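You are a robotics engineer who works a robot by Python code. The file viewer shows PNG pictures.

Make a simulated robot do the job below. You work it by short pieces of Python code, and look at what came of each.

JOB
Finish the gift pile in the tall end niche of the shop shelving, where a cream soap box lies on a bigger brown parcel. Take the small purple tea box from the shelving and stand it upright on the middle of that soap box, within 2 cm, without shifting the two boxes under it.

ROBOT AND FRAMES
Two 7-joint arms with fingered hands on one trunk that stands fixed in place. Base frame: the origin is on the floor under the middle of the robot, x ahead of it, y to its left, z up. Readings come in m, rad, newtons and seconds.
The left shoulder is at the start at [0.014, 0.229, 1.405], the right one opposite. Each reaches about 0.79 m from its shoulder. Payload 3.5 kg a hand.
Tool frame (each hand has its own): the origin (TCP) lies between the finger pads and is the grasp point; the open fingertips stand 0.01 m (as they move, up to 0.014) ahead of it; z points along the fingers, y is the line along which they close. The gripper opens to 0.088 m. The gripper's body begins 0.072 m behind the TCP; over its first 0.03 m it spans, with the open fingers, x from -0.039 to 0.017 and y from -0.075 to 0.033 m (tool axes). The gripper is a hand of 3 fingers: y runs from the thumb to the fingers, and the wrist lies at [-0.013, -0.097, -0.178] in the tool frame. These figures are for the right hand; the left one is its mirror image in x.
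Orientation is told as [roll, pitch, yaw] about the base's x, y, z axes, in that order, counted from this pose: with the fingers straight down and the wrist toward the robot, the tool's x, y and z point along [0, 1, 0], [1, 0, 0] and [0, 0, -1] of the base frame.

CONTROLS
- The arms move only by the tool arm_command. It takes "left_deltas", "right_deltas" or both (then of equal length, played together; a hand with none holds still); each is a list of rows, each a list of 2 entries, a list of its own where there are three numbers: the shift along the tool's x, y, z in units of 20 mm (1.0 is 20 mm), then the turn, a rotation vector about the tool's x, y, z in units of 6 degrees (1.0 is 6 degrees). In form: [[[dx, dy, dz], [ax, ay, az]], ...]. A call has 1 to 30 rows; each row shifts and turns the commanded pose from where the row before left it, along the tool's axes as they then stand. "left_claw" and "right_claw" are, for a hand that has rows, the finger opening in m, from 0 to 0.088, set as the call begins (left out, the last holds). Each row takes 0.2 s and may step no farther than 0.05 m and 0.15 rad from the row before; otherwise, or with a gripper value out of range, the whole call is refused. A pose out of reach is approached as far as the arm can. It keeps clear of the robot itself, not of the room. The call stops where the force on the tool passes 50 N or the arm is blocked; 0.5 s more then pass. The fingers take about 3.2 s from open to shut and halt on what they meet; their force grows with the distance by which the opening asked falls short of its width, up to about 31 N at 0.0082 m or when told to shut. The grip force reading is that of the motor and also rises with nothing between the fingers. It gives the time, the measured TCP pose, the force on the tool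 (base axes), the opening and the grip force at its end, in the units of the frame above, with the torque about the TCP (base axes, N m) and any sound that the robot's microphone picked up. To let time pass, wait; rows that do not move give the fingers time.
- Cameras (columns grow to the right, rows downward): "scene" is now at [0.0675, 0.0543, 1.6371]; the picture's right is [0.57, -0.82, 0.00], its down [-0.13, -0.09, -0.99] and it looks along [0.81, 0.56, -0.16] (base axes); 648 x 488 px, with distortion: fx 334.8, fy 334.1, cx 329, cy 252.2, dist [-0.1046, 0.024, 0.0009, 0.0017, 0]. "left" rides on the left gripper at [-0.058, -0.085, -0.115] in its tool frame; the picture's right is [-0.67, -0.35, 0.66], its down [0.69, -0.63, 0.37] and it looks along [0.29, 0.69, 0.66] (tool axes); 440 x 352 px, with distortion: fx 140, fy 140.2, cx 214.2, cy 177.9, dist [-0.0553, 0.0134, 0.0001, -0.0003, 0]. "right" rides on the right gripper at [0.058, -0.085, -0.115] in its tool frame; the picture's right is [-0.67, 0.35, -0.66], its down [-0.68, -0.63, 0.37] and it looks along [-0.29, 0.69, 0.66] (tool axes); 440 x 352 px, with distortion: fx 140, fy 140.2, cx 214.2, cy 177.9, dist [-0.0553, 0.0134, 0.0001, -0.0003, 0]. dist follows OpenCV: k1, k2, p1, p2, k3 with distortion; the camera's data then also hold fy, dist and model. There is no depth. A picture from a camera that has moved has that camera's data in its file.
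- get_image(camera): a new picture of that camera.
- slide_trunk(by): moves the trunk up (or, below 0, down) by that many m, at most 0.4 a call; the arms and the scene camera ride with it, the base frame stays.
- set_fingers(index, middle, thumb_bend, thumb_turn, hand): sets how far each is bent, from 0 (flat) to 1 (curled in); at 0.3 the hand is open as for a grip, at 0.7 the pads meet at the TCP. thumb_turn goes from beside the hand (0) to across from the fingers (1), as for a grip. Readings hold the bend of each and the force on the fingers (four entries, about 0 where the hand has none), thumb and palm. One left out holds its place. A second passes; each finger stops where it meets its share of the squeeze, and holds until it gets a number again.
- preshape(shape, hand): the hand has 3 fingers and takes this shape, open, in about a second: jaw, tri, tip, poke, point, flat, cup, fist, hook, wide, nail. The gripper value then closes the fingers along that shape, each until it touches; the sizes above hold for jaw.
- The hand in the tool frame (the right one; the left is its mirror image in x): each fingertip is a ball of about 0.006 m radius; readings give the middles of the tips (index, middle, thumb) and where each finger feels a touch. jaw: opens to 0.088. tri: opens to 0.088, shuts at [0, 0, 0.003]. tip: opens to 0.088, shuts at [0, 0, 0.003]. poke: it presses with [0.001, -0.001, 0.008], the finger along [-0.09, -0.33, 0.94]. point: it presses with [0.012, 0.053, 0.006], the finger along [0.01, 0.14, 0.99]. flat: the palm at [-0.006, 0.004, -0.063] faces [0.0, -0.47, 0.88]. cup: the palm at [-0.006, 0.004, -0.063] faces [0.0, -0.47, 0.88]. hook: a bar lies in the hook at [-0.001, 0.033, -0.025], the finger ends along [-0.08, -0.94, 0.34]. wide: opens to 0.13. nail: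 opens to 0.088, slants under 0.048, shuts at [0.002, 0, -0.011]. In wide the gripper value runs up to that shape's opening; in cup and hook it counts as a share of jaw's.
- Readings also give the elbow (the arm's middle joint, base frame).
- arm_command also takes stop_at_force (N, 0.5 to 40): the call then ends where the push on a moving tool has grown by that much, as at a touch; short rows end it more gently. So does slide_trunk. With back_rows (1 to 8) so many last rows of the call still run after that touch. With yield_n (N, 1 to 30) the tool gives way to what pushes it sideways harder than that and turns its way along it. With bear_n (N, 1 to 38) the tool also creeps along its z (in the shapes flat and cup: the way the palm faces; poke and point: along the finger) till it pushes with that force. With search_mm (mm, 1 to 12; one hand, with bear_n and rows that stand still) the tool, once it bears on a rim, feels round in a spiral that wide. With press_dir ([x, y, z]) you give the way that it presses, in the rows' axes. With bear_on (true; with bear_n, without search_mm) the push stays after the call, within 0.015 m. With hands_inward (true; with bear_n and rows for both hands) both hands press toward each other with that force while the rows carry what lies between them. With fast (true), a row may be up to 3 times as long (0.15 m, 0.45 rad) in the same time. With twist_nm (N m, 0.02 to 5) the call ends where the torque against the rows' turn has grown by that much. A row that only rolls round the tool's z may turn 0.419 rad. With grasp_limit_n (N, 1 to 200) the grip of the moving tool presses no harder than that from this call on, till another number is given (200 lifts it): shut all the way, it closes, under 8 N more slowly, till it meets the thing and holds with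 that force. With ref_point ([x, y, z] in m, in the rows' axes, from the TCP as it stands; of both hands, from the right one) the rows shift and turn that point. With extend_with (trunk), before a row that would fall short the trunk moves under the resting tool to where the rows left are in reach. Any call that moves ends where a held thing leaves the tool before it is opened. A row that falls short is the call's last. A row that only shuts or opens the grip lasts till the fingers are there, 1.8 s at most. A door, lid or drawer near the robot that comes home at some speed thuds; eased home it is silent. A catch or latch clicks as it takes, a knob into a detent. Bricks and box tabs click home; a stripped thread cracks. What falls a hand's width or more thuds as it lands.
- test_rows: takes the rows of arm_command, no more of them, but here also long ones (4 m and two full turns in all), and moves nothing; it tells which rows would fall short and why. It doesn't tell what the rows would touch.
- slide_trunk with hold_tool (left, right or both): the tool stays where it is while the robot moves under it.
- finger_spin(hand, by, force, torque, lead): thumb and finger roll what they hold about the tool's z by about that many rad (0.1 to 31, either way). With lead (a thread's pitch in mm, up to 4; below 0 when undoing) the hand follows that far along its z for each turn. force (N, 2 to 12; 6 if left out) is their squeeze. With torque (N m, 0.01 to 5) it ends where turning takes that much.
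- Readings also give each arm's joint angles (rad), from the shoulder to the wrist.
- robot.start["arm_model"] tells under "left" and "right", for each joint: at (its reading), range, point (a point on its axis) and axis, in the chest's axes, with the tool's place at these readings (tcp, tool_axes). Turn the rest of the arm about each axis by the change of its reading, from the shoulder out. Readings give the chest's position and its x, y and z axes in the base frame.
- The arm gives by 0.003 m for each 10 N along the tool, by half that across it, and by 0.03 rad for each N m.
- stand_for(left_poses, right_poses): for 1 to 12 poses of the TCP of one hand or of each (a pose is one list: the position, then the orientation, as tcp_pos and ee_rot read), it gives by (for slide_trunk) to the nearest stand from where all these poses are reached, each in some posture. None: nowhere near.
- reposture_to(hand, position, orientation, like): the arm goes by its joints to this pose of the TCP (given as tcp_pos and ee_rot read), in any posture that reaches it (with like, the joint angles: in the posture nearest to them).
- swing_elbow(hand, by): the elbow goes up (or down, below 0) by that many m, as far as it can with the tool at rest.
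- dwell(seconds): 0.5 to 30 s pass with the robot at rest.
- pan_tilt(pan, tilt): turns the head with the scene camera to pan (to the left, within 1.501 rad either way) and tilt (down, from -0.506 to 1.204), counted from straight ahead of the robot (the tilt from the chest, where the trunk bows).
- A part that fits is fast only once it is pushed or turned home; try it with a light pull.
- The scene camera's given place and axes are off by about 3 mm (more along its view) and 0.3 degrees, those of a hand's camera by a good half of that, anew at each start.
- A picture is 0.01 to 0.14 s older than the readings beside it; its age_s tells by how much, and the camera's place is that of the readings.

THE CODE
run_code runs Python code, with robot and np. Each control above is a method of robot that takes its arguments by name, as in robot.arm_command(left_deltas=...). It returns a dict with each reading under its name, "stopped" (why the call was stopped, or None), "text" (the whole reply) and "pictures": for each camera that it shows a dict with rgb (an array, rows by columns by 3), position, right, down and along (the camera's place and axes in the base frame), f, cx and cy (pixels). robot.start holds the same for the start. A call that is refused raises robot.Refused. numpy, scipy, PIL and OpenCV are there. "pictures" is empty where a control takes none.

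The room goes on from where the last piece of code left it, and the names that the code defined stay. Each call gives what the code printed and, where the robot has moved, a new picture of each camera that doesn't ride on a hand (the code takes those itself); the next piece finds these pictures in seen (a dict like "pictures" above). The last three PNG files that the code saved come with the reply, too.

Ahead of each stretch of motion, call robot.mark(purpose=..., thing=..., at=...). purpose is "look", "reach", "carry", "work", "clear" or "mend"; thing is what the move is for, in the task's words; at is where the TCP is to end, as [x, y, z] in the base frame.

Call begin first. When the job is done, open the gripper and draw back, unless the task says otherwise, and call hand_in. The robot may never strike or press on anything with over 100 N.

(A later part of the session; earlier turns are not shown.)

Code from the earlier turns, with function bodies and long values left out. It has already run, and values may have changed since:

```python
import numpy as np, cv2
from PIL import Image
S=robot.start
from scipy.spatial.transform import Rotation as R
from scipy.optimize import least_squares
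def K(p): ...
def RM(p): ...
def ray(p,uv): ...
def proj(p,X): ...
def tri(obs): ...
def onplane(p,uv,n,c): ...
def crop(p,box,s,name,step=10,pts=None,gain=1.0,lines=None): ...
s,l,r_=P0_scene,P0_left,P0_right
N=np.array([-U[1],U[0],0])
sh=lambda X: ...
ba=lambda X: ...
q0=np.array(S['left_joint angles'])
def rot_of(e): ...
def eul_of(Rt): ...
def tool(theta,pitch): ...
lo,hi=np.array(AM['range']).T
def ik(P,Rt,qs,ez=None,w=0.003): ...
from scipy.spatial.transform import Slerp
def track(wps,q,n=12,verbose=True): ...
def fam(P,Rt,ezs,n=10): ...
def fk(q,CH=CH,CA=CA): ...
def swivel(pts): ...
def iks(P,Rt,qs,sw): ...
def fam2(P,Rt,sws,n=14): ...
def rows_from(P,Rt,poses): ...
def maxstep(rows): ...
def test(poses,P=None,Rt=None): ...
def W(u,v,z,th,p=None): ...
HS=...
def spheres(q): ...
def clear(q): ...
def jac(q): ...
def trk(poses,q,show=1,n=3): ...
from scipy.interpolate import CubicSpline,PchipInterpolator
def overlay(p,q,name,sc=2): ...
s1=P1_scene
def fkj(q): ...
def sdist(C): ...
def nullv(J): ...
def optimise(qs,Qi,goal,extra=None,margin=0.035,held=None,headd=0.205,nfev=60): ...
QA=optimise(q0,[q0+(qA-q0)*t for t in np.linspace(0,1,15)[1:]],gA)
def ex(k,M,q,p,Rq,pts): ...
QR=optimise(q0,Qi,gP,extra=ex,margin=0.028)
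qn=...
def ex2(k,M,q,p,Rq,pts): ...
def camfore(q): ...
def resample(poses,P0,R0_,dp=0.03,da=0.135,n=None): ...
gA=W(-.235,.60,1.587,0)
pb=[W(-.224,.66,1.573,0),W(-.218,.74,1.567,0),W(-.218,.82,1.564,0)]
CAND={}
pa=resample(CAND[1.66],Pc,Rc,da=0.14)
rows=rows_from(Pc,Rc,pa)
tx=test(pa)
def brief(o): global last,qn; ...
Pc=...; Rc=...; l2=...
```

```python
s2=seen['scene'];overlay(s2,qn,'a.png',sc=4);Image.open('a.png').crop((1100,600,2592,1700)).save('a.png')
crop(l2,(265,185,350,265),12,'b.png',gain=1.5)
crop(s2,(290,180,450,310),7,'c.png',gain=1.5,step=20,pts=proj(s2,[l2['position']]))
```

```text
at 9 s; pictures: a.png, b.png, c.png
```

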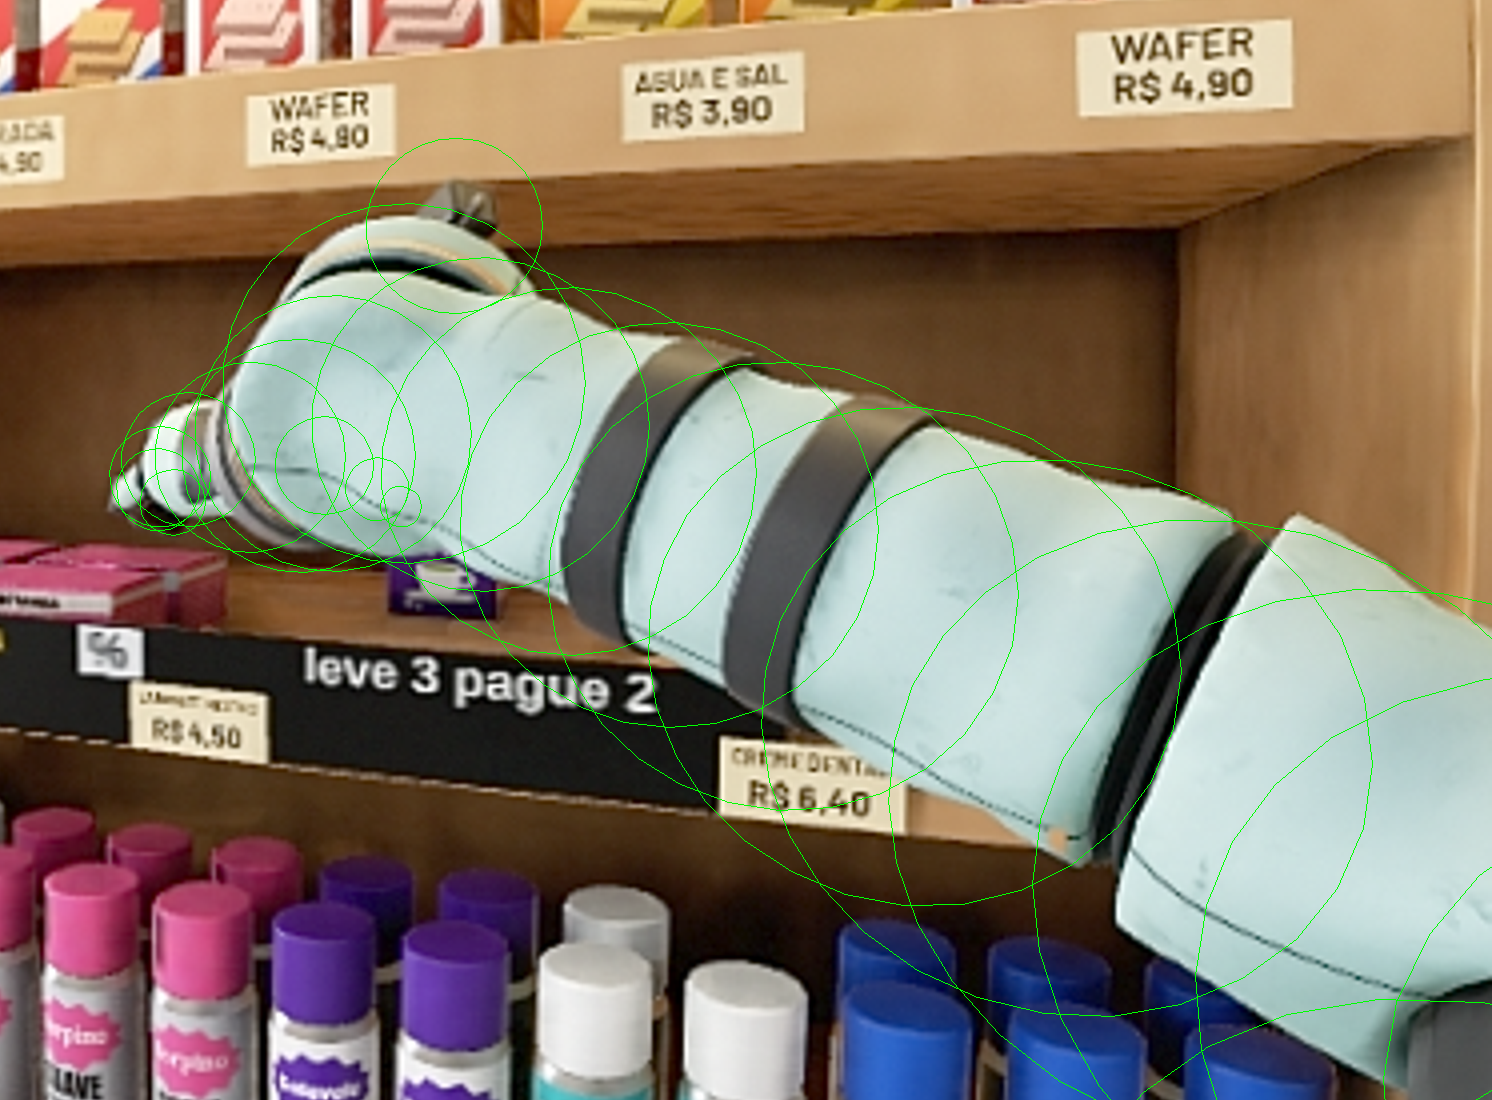

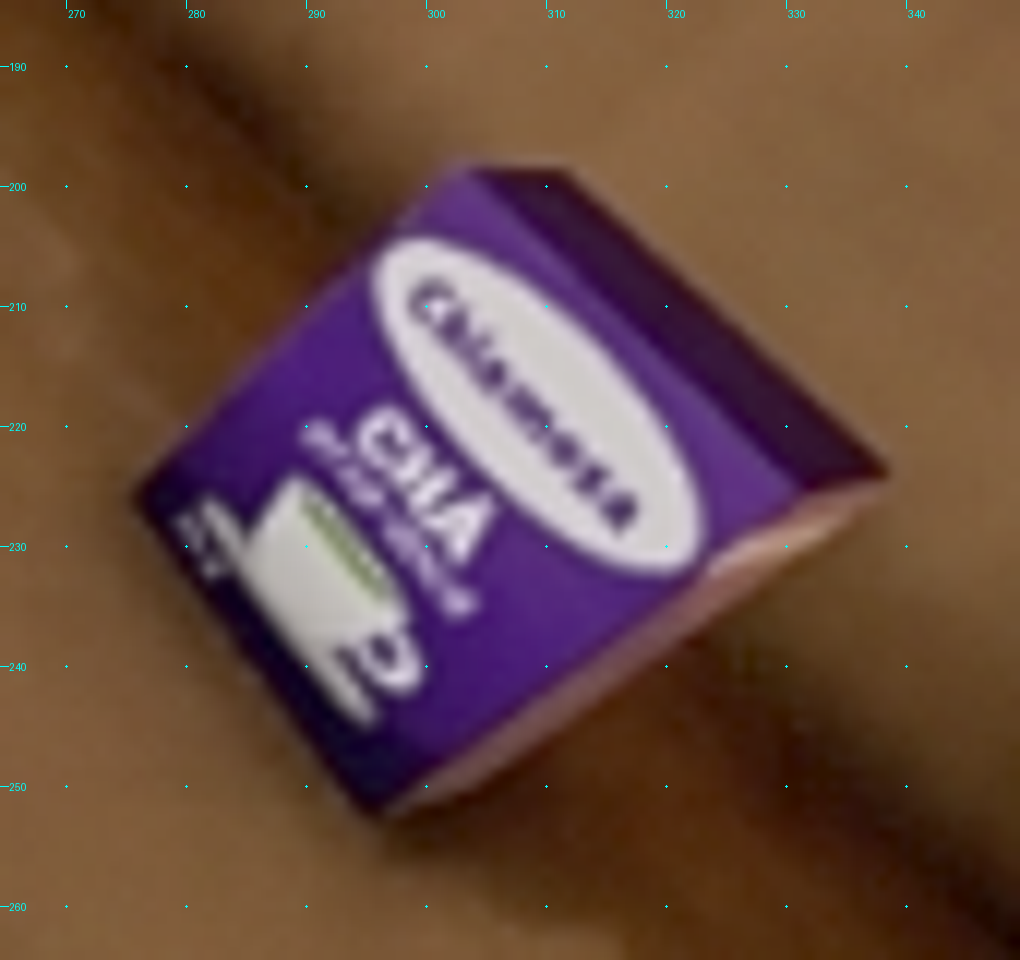

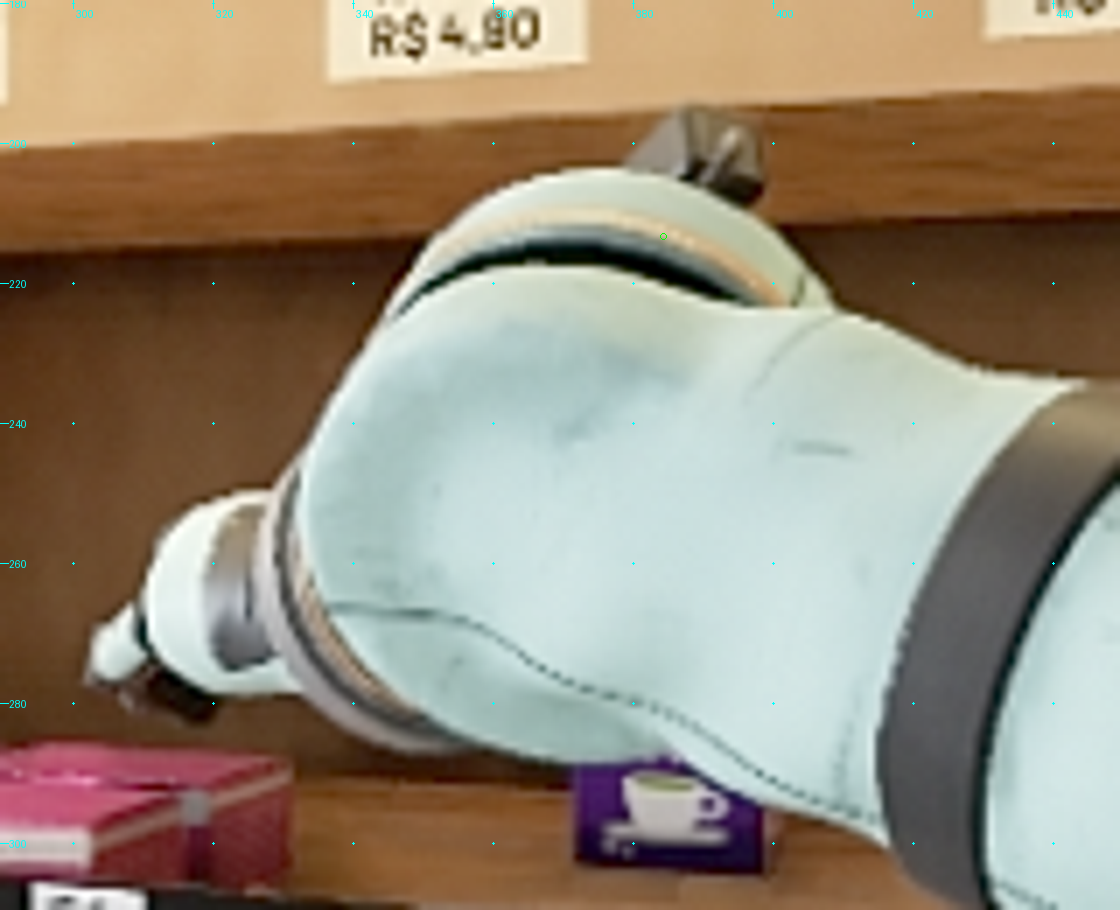

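```python
def corners(x):
    u,v,z,a,w,d,h=x;c,s_=np.cos(a),np.sin(a)
    return {n:ba([u+c*i*w/2-s_*j*d/2,v+s_*i*w/2+c*j*d/2,z+k*h]) for n,(i,j,k) in {'BL':(-1,-1,0),'BR':(1,-1,0),'TL':(-1,-1,1),'TR':(1,-1,1),'bBL':(-1,1,0),'bBR':(1,1,0),'bTL':(-1,1,1),'bTR':(1,1,1)}.items()}
OB=[(s,{'BL':(140.5,264.3),'BR':(170.3,263.3),'TR':(166.7,222.8),'TL':(137.2,223.4),'bTR':(171.6,221.5),'bBR':(174.7,260)}),
(s1,{'BL':(372.5,303.3),'BR':(399.4,305),'TR':(398.7,265.7),'TL':(372.3,265.2),'bTR':(402.3,264.7)}),
(l2,{'BL':(275.4,226),'BR':(295.3,253),'TR':(331.6,225.4),'TL':(302.4,198.3),'bTL':(311.5,198.6),'bTR':(339,224)})]
def fitbox(OB,x0):
    o=least_squares(lambda x:np.concatenate([proj(p,corners(x)[n])[0]-uv for p,d in OB for n,uv in d.items()]),x0);print(o.x,'yaw',np.degrees(o.x[3]),'res',o.fun.round(1));return o.x
tea=fitbox(OB,[-.218,.82,1.51,0,.06,.04,.083])
def trk2(poses,q,g,ref,Wt=None,sub=2):
    P,Rt,_=fk(q);Q=[];q=q.copy()
    for Pn,Rn in poses:
        sl=Slerp([0,1],R.from_matrix([Rt,Rn]))
        for t in np.linspace(0,1,sub+1)[1:]:
            Pg=P+(Pn-P)*t;Rg_=sl(t).as_matrix()
            for it in range(4):
                p,Rq,_,J=fkj(q);e=np.r_[Pg-p,R.from_matrix(Rg_@Rq.T).as_rotvec()]
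                dq=J.T@np.linalg.solve(J@J.T+1e-5*np.eye(6),e)
                if it==0: n=nullv(J);dq+=g*n*(n@(ref-q))
                q=np.clip(q+dq,lo,hi)
        P,Rt=Pn,Rn;Q.append(q)
    return Q
mid=(lo+hi)/2
pin=resample([W(-.224,.66,1.578,0),W(-.218,.74,1.573,0),W(-.218,.82,1.57,0)],Pc,Rc,dp=0.02)
for nm,ref in [('mid',mid),('zero',0*mid),('q0',q0)]:
    for g in [0,0.005,0.01,0.02,0.04,0.1]:
        q=trk2(pa,q0,g,ref)[-1];q2=trk2(pin,qn,g,ref)[-1];print(nm,g,q.round(2),sh(fk(q)[2][3]).round(3),'-> in',q2.round(2),sh(fk(q2)[2][3]).round(3))
```

```text
[-0.2117  0.7948  1.513   0.0014  0.058   0.0338  0.0819] yaw 0.08111072830334777 res [-1.1 -0.1 -1.3 -0.  -0.6 -0.3 -1.3 -0.2 -0.9 -0.1 -1.4  0.3  0.4  0.2
  0.1  0.4  1.2  1.1  0.8  0.8  0.6  1.   0.2 -0.1  0.4 -0.   0.5  0.5
  0.8  0.1  0.4  0.   0.8 -0. ]
mid 0 [ 2.75  0.13  1.94  2.08  0.05  0.17 -1.39] [0.015 0.187 1.659] -> in [ 1.79  0.53  1.39  1.2   1.17  0.91 -2.  ] [0.008 0.433 1.484]
mid 0.005 [ 2.74  0.12  1.93  2.08  0.12  0.17 -1.46] [0.017 0.188 1.657] -> in [ 1.8   0.53  1.4   1.2   1.16  0.9  -2.  ] [0.008 0.432 1.485]
mid 0.01 [ 2.74  0.12  1.92  2.08  0.19  0.17 -1.52] [0.019 0.189 1.656] -> in [ 1.81  0.53  1.41  1.2   1.15  0.89 -1.99] [0.008 0.431 1.487]
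mid 0.02 [ 2.72  0.12  1.91  2.09  0.28  0.18 -1.61] [0.022 0.191 1.654] -> in [ 1.82  0.52  1.43  1.2   1.13  0.88 -1.98] [0.009 0.429 1.49 ]
mid 0.04 [ 2.71  0.11  1.9   2.09  0.37  0.18 -1.7 ] [0.024 0.193 1.652] -> in [ 1.85  0.52  1.47  1.2   1.1   0.84 -1.96] [0.01  0.426 1.497]
mid 0.1 [ 2.73  0.12  1.91  2.09  0.27  0.18 -1.6 ] [0.021 0.191 1.654] -> in [ 1.94  0.52  1.59  1.2   0.95  0.73 -1.88] [0.01  0.415 1.519]
zero 0 [ 2.75  0.13  1.94  2.08  0.05  0.17 -1.39] [0.015 0.187 1.659] -> in [ 1.79  0.53  1.39  1.2   1.17  0.91 -2.  ] [0.008 0.433 1.484]
zero 0.005 [ 2.73  0.12  1.92  2.08  0.21  0.18 -1.54] [0.02  0.19  1.656] -> in [ 1.79  0.53  1.39  1.2   1.18  0.92 -2.01] [0.007 0.433 1.482]
zero 0.01 [ 2.72  0.11  1.9   2.09  0.34  0.18 -1.67] [0.024 0.192 1.653] -> in [ 1.78  0.53  1.38  1.2   1.19  0.93 -2.01] [0.007 0.434 1.481]
zero 0.02 [ 2.68  0.1   1.87  2.09  0.56  0.2  -1.88] [0.031 0.197 1.647] -> in [ 1.77  0.53  1.36  1.2   1.2   0.94 -2.02] [0.006 0.436 1.478]
zero 0.04 [ 2.62  0.08  1.82  2.09  0.82  0.26 -2.14] [0.043 0.206 1.637] -> in [ 1.75  0.54  1.33  1.2   1.23  0.98 -2.03] [0.004 0.439 1.472]
zero 0.1 [ 2.57  0.07  1.76  2.09  0.98  0.32 -2.3 ] [0.053 0.216 1.627] -> in [ 1.7   0.55  1.27  1.19  1.28  1.03 -2.05] [0.001 0.444 1.463]
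q0 0 [ 2.75  0.13  1.94  2.08  0.05  0.17 -1.39] [0.015 0.187 1.659] -> in [ 1.79  0.53  1.39  1.2   1.17  0.91 -2.  ] [0.008 0.433 1.484]
q0 0.005 [ 2.77  0.13  1.95  2.08 -0.06  0.17 -1.29] [0.012 0.185 1.661] -> in [ 1.81  0.53  1.41  1.2   1.15  0.9  -1.99] [0.008 0.431 1.487]
q0 0.01 [ 2.78  0.14  1.96  2.08 -0.17  0.17 -1.19] [0.009 0.184 1.663] -> in [ 1.82  0.52  1.43  1.2   1.14  0.88 -1.99] [0.009 0.43  1.49 ]
q0 0.02 [ 2.8   0.15  1.98  2.08 -0.35  0.18 -1.02] [0.003 0.181 1.666] -> in [ 1.85  0.52  1.46  1.2   1.1   0.85 -1.97] [0.009 0.426 1.496]
q0 0.04 [ 2.84  0.17  2.02  2.08 -0.64  0.2  -0.76] [-0.008  0.176  1.672] -> in [ 1.9   0.52  1.54  1.2   1.01  0.77 -1.92] [0.01  0.419 1.51 ]
q0 0.1 [ 2.96  0.24  2.13  2.08 -1.18  0.34 -0.35] [-0.043  0.163  1.688] -> in [ 2.12  0.54  1.83  1.2   0.54  0.55 -1.6 ] [-0.002  0.395  1.561]
at 9 s; pictures: none, as the robot has not moved
```

```python
crop(l2,(150,0,440,200),4,'a.png',gain=1.3,step=20,lines=[proj(l2,[ba([u,.576,z]) for u in np.linspace(-.7,-.13,40)]) for z in (1.716,)]+[proj(l2,[ba([u,.93,z]) for u in np.linspace(-.7,-.1,40)]) for z in (1.72,1.511)])
crop(l2,(140,180,300,352),5,'b.png',gain=1.3,step=20,lines=[proj(l2,[ba([u,.576,z]) for u in np.linspace(-.7,-.1,40)]) for z in (1.536,1.484)])
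RAD=np.concatenate([HS[:,3],np.linspace(.038,.046,10),[.05]*4]);HS[11]=[-.064,-.09,-.121,.017];RAD[11]=.017
pt=25
pin=resample([W(-.222,.66,1.576,0,23),W(-.213,.735,1.568,0)],Pc,Rc,dp=0.018)
trk(pin+[W(-.212,.795,1.566,0)],qn,n=1);print(test(pin+[W(-.212,.795,1.566,0)]))
```

```text
0 [-0.231  0.616  1.584] [ 2.1   0.1   1.37  2.04  1.29  0.86 -2.67] 0.0 el [0.1  0.31 1.53] (0.033, 0, 'pink', 0.311)
1 [-0.227  0.633  1.58 ] [ 2.07  0.12  1.39  1.99  1.28  0.86 -2.62] 0.0 el [0.09 0.32 1.53] (0.023, 11, 'ceil', 0.316)
2 [-0.224  0.65   1.577] [ 2.04  0.14  1.4   1.93  1.27  0.87 -2.57] 0.0 el [0.09 0.33 1.52] (0.016, 11, 'ceil', 0.321)
3 [-0.221  0.667  1.575] [ 2.02  0.17  1.41  1.87  1.25  0.87 -2.51] 0.0 el [0.09 0.34 1.52] (0.016, 11, 'ceil', 0.326)
4 [-0.218  0.684  1.573] [ 1.99  0.2   1.41  1.81  1.24  0.88 -2.46] 0.0 el [0.08 0.35 1.51] (0.018, 11, 'ceil', 0.331)
5 [-0.216  0.701  1.571] [ 1.96  0.23  1.42  1.74  1.22  0.89 -2.41] 0.0 el [0.08 0.36 1.51] (0.019, 11, 'ceil', 0.334)
6 [-0.214  0.718  1.569] [ 1.94  0.27  1.42  1.67  1.2   0.91 -2.36] 0.0 el [0.07 0.37 1.51] (0.02, 11, 'ceil', 0.337)
7 [-0.213  0.735  1.568] [ 1.92  0.31  1.42  1.59  1.17  0.92 -2.3 ] 0.0 el [0.06 0.38 1.5 ] (0.021, 11, 'ceil', 0.34)
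8 [-0.212  0.795  1.566] [ 1.84  0.46  1.4   1.3   1.12  0.97 -2.11] 0.0 el [0.02 0.42 1.49] (-0.002, 15, 'lip', 0.349)
every row is in reach
at 9 s; pictures: scene, a.png, b.png
```

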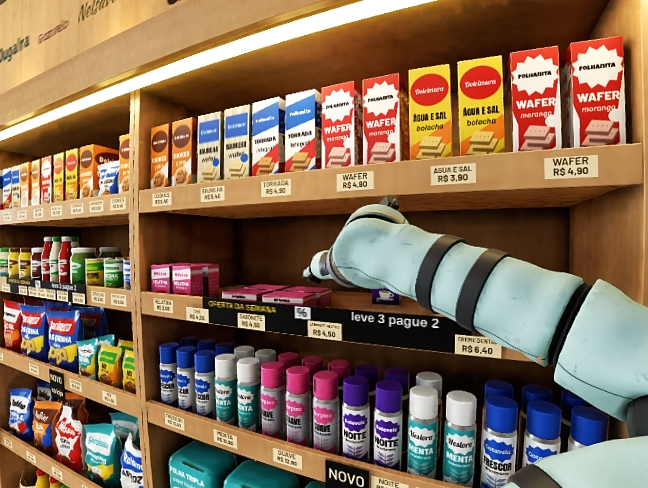

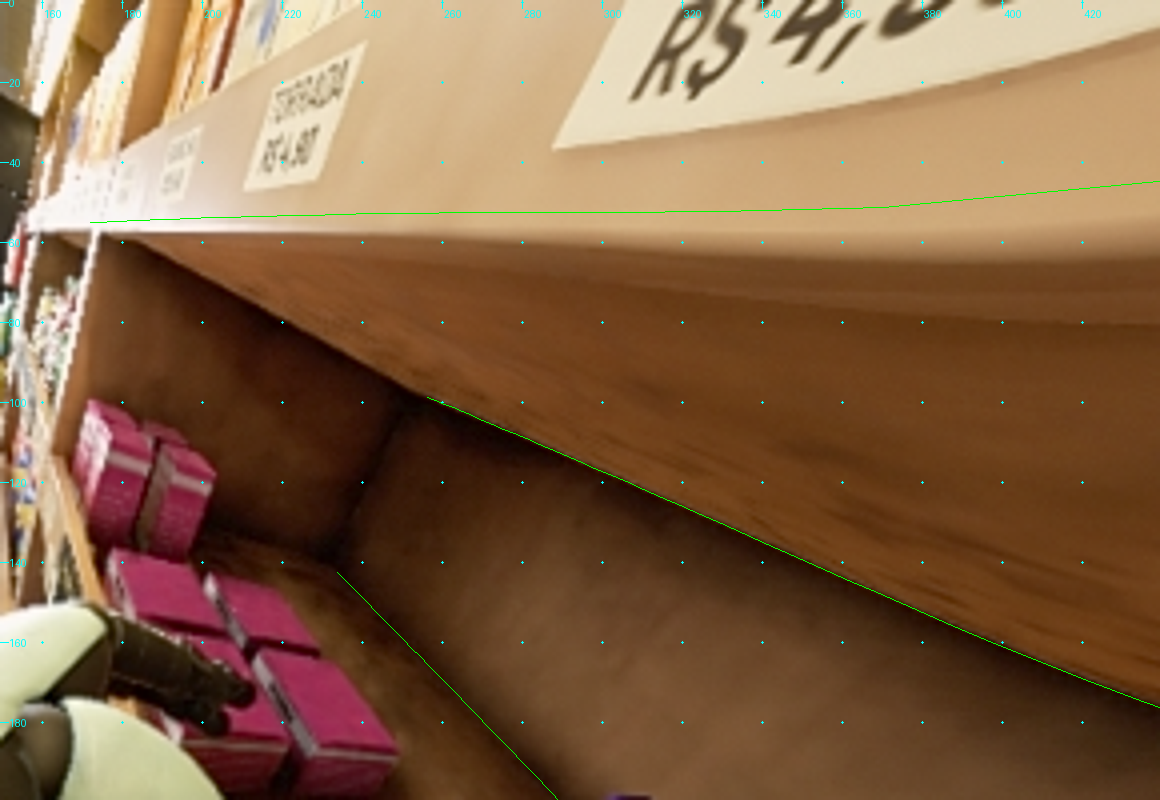

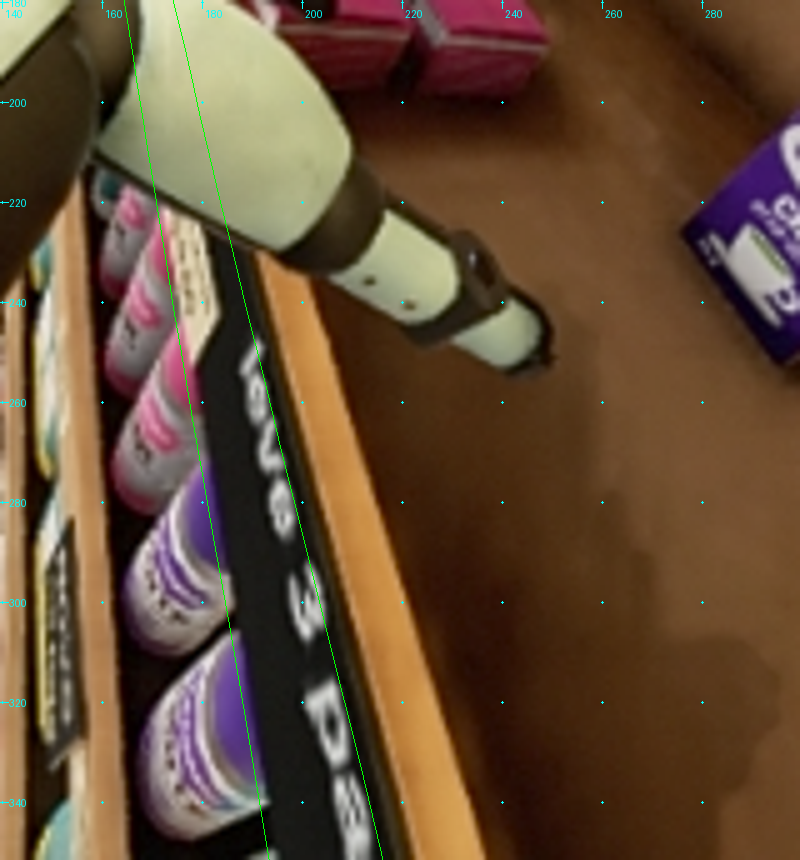

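```python
print('cam',sh(l2['position']))
for v in [.576,.58,.584,.588]:
    print(v,'upper',[round(onplane(l2,uv,N,v)[2],4) for uv in [(200,57.3),(260,58.5),(340,62),(420,64)]],'lower',[round(onplane(l2,uv,N,v)[2],4) for uv in [(193.5,240),(210,300),(221,340)]],'scene',onplane(s1,(400,194.5),N,v)[2].round(4),onplane(s1,(380,311.6),N,v)[2].round(4))
X,e=tri([(l2,(287.7,36.5)),(s2,(336.4,191.3))]);print(sh(X),e)
```

```text
cam [-0.1488  0.5118  1.6848]
0.576 upper [np.float64(1.712), np.float64(1.7127), np.float64(1.7128), np.float64(1.7124)] lower [np.float64(1.5488), np.float64(1.5489), np.float64(1.5489)] scene 1.7181 1.5403
0.58 upper [np.float64(1.7137), np.float64(1.7144), np.float64(1.7146), np.float64(1.7142)] lower [np.float64(1.5403), np.float64(1.5404), np.float64(1.5405)] scene 1.7187 1.5395
0.584 upper [np.float64(1.7154), np.float64(1.7162), np.float64(1.7163), np.float64(1.7159)] lower [np.float64(1.5318), np.float64(1.5319), np.float64(1.532)] scene 1.7193 1.5386
0.588 upper [np.float64(1.7171), np.float64(1.7179), np.float64(1.7181), np.float64(1.7176)] lower [np.float64(1.5233), np.float64(1.5235), np.float64(1.5235)] scene 1.7198 1.5377
[-0.2466  0.5856  1.7293] [array([ 0., -0.]), array([-0.1,  0.2])]
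at 9 s; pictures: none, as the robot has not moved
```

```python
pt=24
def go(poses,**kw):
    global Pc,Rc
    o=robot.arm_command(left_deltas=rows_from(Pc,Rc,poses),**kw);brief(o)
    if o['stopped'] is None: Pc,Rc=poses[-1]
    else: print('STOPPED',o['text']);Pc,Rc=np.array(o['left_tcp_pos']),rot_of(o['left_ee_rot'])
    return o
pin=resample([W(-.223,.65,1.573,0,22.5),W(-.213,.738,1.565,0)],Pc,Rc,dp=0.018)
robot.mark(purpose='reach',thing='purple tea box',at=ba([-.212,.795,1.565]).tolist())
o=go(pin)
l3=robot.get_image(camera='left')['pictures']['left'];crop(l3,(170,120,330,280),6,'a.png',step=10,gain=1.5,pts=proj(l3,list(corners(tea).values())))
```

```text
stopped None t 11.3 tcp [-0.2109  0.7378  1.5661] yaw/pitch/roll [-0.  23.7 -0.1]
 q [ 1.908  0.298  1.414  1.613  1.204  0.911 -2.304] elbow [0.0633 0.3792 1.5007] chest [-0.0274, 0.0015, 1.3665] clear (0.021, 11, 'ceil', 0.34)
 F [-0.2, 0.1, -0.3] T [0.0, 0.0, -0.01] open 0.0876 grip 0.1 ff [0.0, 0.1, 0.0, 0.0, 0.1, 0.1]
  left joints allow a turn about the tool's z of [0.349, -6.283]
at 11 s; pictures: scene, a.png
```

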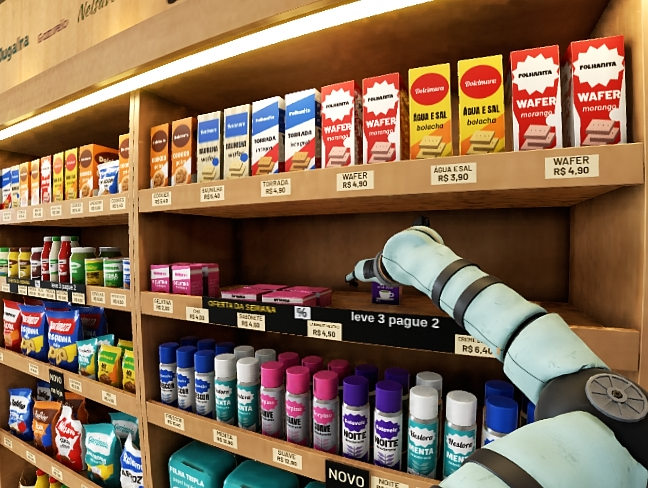

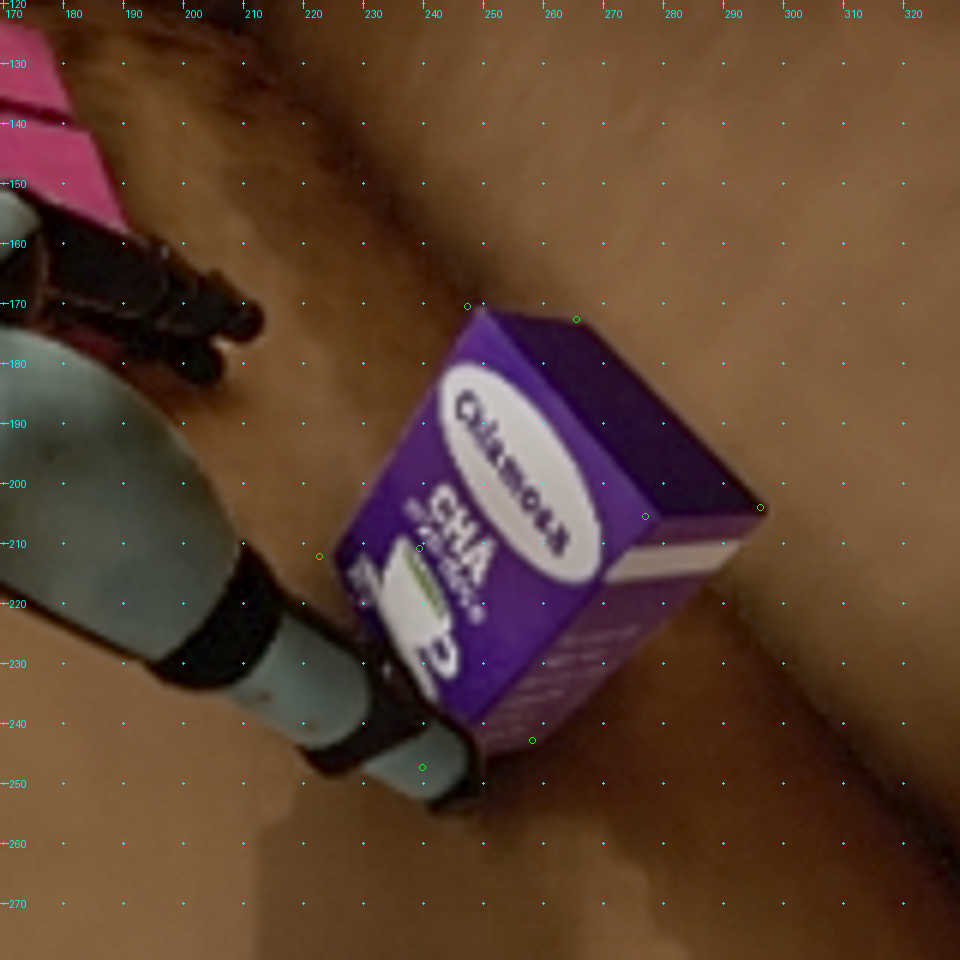

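```python
OB.append((l3,{'TL':(249.6,170.4),'TR':(279,205.6),'bTL':(266.7,172.4),'bTR':(297.7,204.4),'BL':(225,212),'bBR':(259.5,242.8)}))
tea=fitbox(OB,tea);tea2=fitbox(OB[2:],tea)
gG=W(-.212,.797,1.566,0)
for dz in [0,.04,.06,.08,.1]:
    q,e=ik(Pc,Rc,qn,ez=fk(qn)[2][3][2]+dz,w=1e-4);print(dz,q.round(2));Q=trk([gG],q,n=4)
    C,r=spheres(Q[-1]);print((sdist(C).min(1)-RAD).round(3)[7:18])
```

```text
[-0.2125  0.7987  1.5118 -0.0086  0.0588  0.0332  0.0825] yaw -0.4934205850880805 res [-1.   0.1 -1.1  0.2 -0.3 -0.1 -1.1 -0.  -0.6  0.1 -1.1  0.6  0.4  0.4
  0.2  0.6  1.3  1.2  0.8  0.9  0.8  1.1  0.8 -0.5  0.8 -0.4  0.8  0.2
  1.3 -0.2  0.7 -0.1  1.1 -0.1 -0.4  0.2 -0.2 -0.3  0.   0.4 -0.4 -0.2
 -0.6 -0.2 -0.1 -0.1]
[-0.2144  0.8025  1.5078 -0.0068  0.0602  0.0338  0.0846] yaw -0.3867844112955492 res [-0.2 -0.5 -0.1 -0.3  0.   0.1  0.4 -0.4 -0.1 -0.3  0.4 -0.2 -0.1  0.5
  0.2 -0.   0.1  0.6 -0.3  0.  -0.4  0.1 -0.   0.1]
0 [ 1.91  0.31  1.43  1.6   1.2   0.9  -2.3 ]
0 [-0.212  0.797  1.566] [ 1.83  0.46  1.41  1.3   1.14  0.95 -2.09] 0.0 el [0.02 0.42 1.49] (-0.005, 15, 'lip', 0.35)
[0.052 0.051 0.057 0.04  0.024 0.037 0.02  0.006 0.001 0.01  0.027]
0.04 [ 2.07  0.3   1.6   1.6   1.05  0.69 -2.17]
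0 [-0.212  0.797  1.566] [ 1.95  0.45  1.56  1.3   0.98  0.79 -1.99] 0.0 el [0.03 0.4  1.52] (0.009, 15, 'lip', 0.342)
[0.052 0.051 0.057 0.04  0.024 0.04  0.026 0.016 0.014 0.023 0.039]
0.06 [ 2.15  0.3   1.69  1.6   0.94  0.59 -2.08]
0 [-0.212  0.797  1.566] [ 2.02  0.45  1.64  1.3   0.87  0.72 -1.92] 0.0 el [0.02 0.39 1.54] (0.016, 15, 'lip', 0.338)
[0.052 0.051 0.057 0.04  0.024 0.041 0.03  0.021 0.021 0.031 0.047]
0.08 [ 2.23  0.32  1.78  1.6   0.78  0.5  -1.94]
0 [-0.212  0.797  1.566] [ 2.09  0.46  1.73  1.3   0.73  0.64 -1.82] 0.0 el [0.02 0.39 1.55] (0.021, 14, 'lip', 0.334)
[0.052 0.051 0.057 0.04  0.024 0.043 0.033 0.026 0.029 0.04  0.056]
0.1 [ 2.32  0.34  1.88  1.6   0.55  0.42 -1.74]
0 [-0.212  0.797  1.566] [ 2.17  0.48  1.84  1.3   0.52  0.56 -1.66] 0.0 el [0.01 0.38 1.57] (0.024, 11, 'ceil', 0.329)
[0.052 0.051 0.057 0.04  0.024 0.044 0.037 0.033 0.038 0.05  0.066]
at 11 s; pictures: none, as the robot has not moved
```

```python
gG=W(-.2145,.799,1.565,0)
robot.mark(purpose='reach',thing='purple tea box',at=gG[0].tolist())
o=robot.swing_elbow(hand='left',by=0.07);brief(o)
print('offset from commanded',np.array(o['left_tcp_pos'])-Pc)
if o['stopped'] is None and o['left_elbow'][2]>1.55:
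    o=go(resample([gG],Pc,Rc,dp=0.013))
l4=robot.get_image(camera='left')['pictures']['left'];crop(l4,(150,110,310,270),6,'a.png',step=10,gain=1.5,pts=proj(l4,list(corners(tea2).values())))
```

```text
stopped None t 12.4 tcp [-0.2114  0.7372  1.5672] yaw/pitch/roll [-0.2 23.9  0.3]
 q [ 2.197  0.298  1.73   1.609  0.86   0.55  -2.014] elbow [0.0498 0.34   1.5722] chest [-0.0267, 0.0034, 1.3668] clear (0.022, 11, 'ceil', 0.314)
 F [-0.3, 0.6, 1.1] T [0.01, 0.04, 0.0] open 0.0876 grip 0.1 ff [0.0, 0.1, 0.1, 0.1, 0.0, 0.0]
offset from commanded [ 0.0006 -0.0017  0.0022]
stopped None t 14.5 tcp [-0.2133  0.7972  1.5671] yaw/pitch/roll [-0.2 24.1  0.3]
 q [ 2.061  0.45   1.682  1.312  0.805  0.675 -1.883] elbow [0.0235 0.3876 1.5462] chest [-0.0267, 0.0015, 1.3677] clear (0.021, 11, 'ceil', 0.335)
 F [0.4, -0.2, 0.2] T [0.01, 0.0, -0.01] open 0.0876 grip 0.0 ff [0.1, 0.1, 0.0, 0.0, 0.0, 0.0]
  left joints allow a turn about the tool's z of [4.014, -1.396]
at 14 s; pictures: scene, a.png
```

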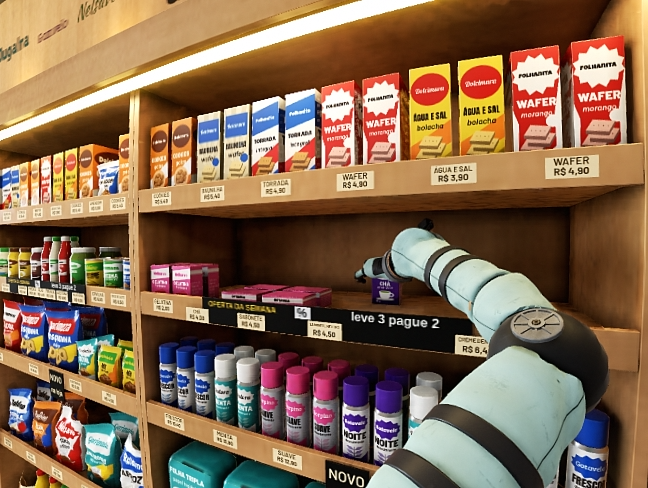

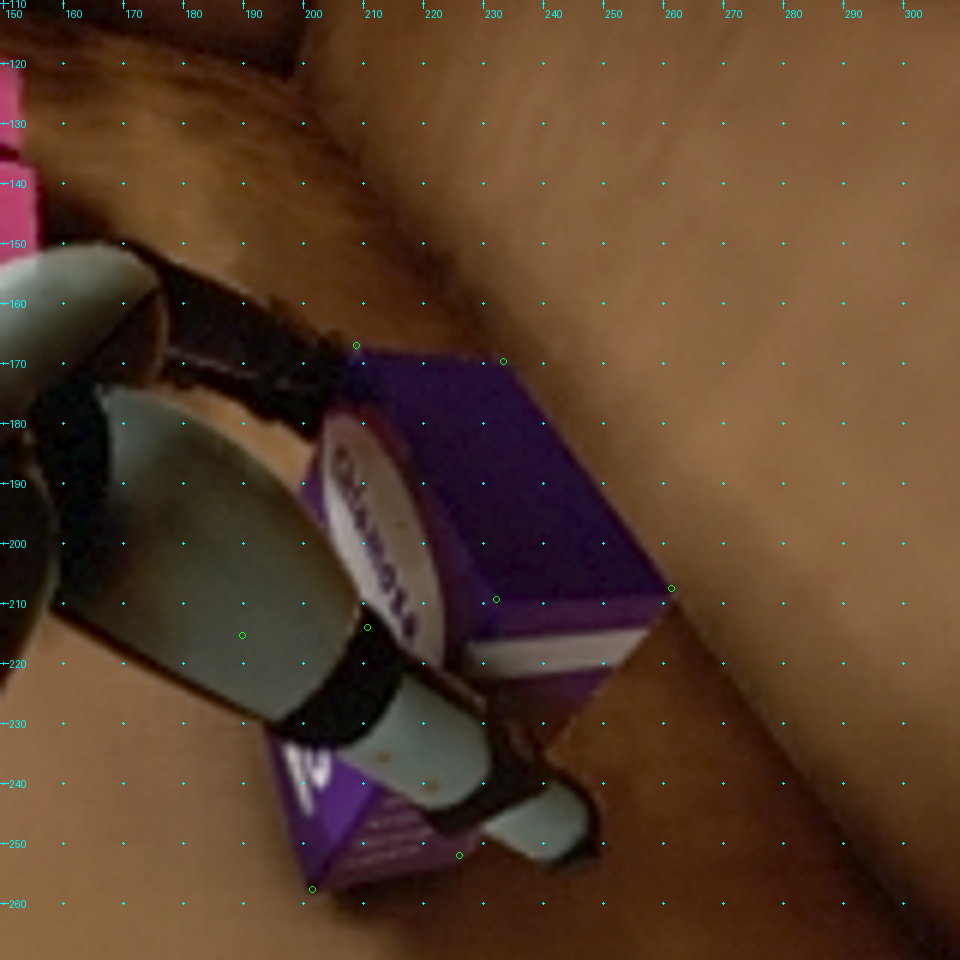

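```python
g=W(-.215,.801,1.565,0)
o=go([g]*5,left_claw=0.0,grasp_limit_n=8)
print(o['left_fingertips'],o['left_bend'])
l5=robot.get_image(camera='left')['pictures']['left'];crop(l5,(150,110,310,270),6,'a.png',step=10,gain=1.7,pts=proj(l5,list(corners(tea2).values())))
```

```text
stopped None t 15.9 tcp [-0.2142  0.7985  1.5658] yaw/pitch/roll [-0.2 23.9  0.3]
 q [ 2.058  0.457  1.682  1.302  0.805  0.677 -1.881] elbow [0.0201 0.3892 1.5445] chest [-0.0269, 0.0013, 1.3677] clear (0.021, 11, 'ceil', 0.335)
 F [-0.3, -0.1, -0.5] T [0.0, -0.01, -0.03] open 0.0564 grip 7.9 ff [0.9, 0.5, 0.0, 0.0, 1.7, 0.0]
  left_mean force [-0.12, -0.06, 0.18]
  left_touch [[-0.0051, 0.0295, 0.0027], [0.0088, 0.0279, 0.0028], [-0.0003, -0.0315, 0.0013]]
  right_mean force [-0.01, -0.09, -0.08]
  left joints allow a turn about the tool's z of [3.84, -1.396]
[[-0.0045, 0.0335, 0.0027], [0.009, 0.0343, 0.0022], [-0.0005, -0.036, 0.0023]] [0.45, 0.44, 0.44, 0.99]
at 16 s; pictures: scene, a.png
```

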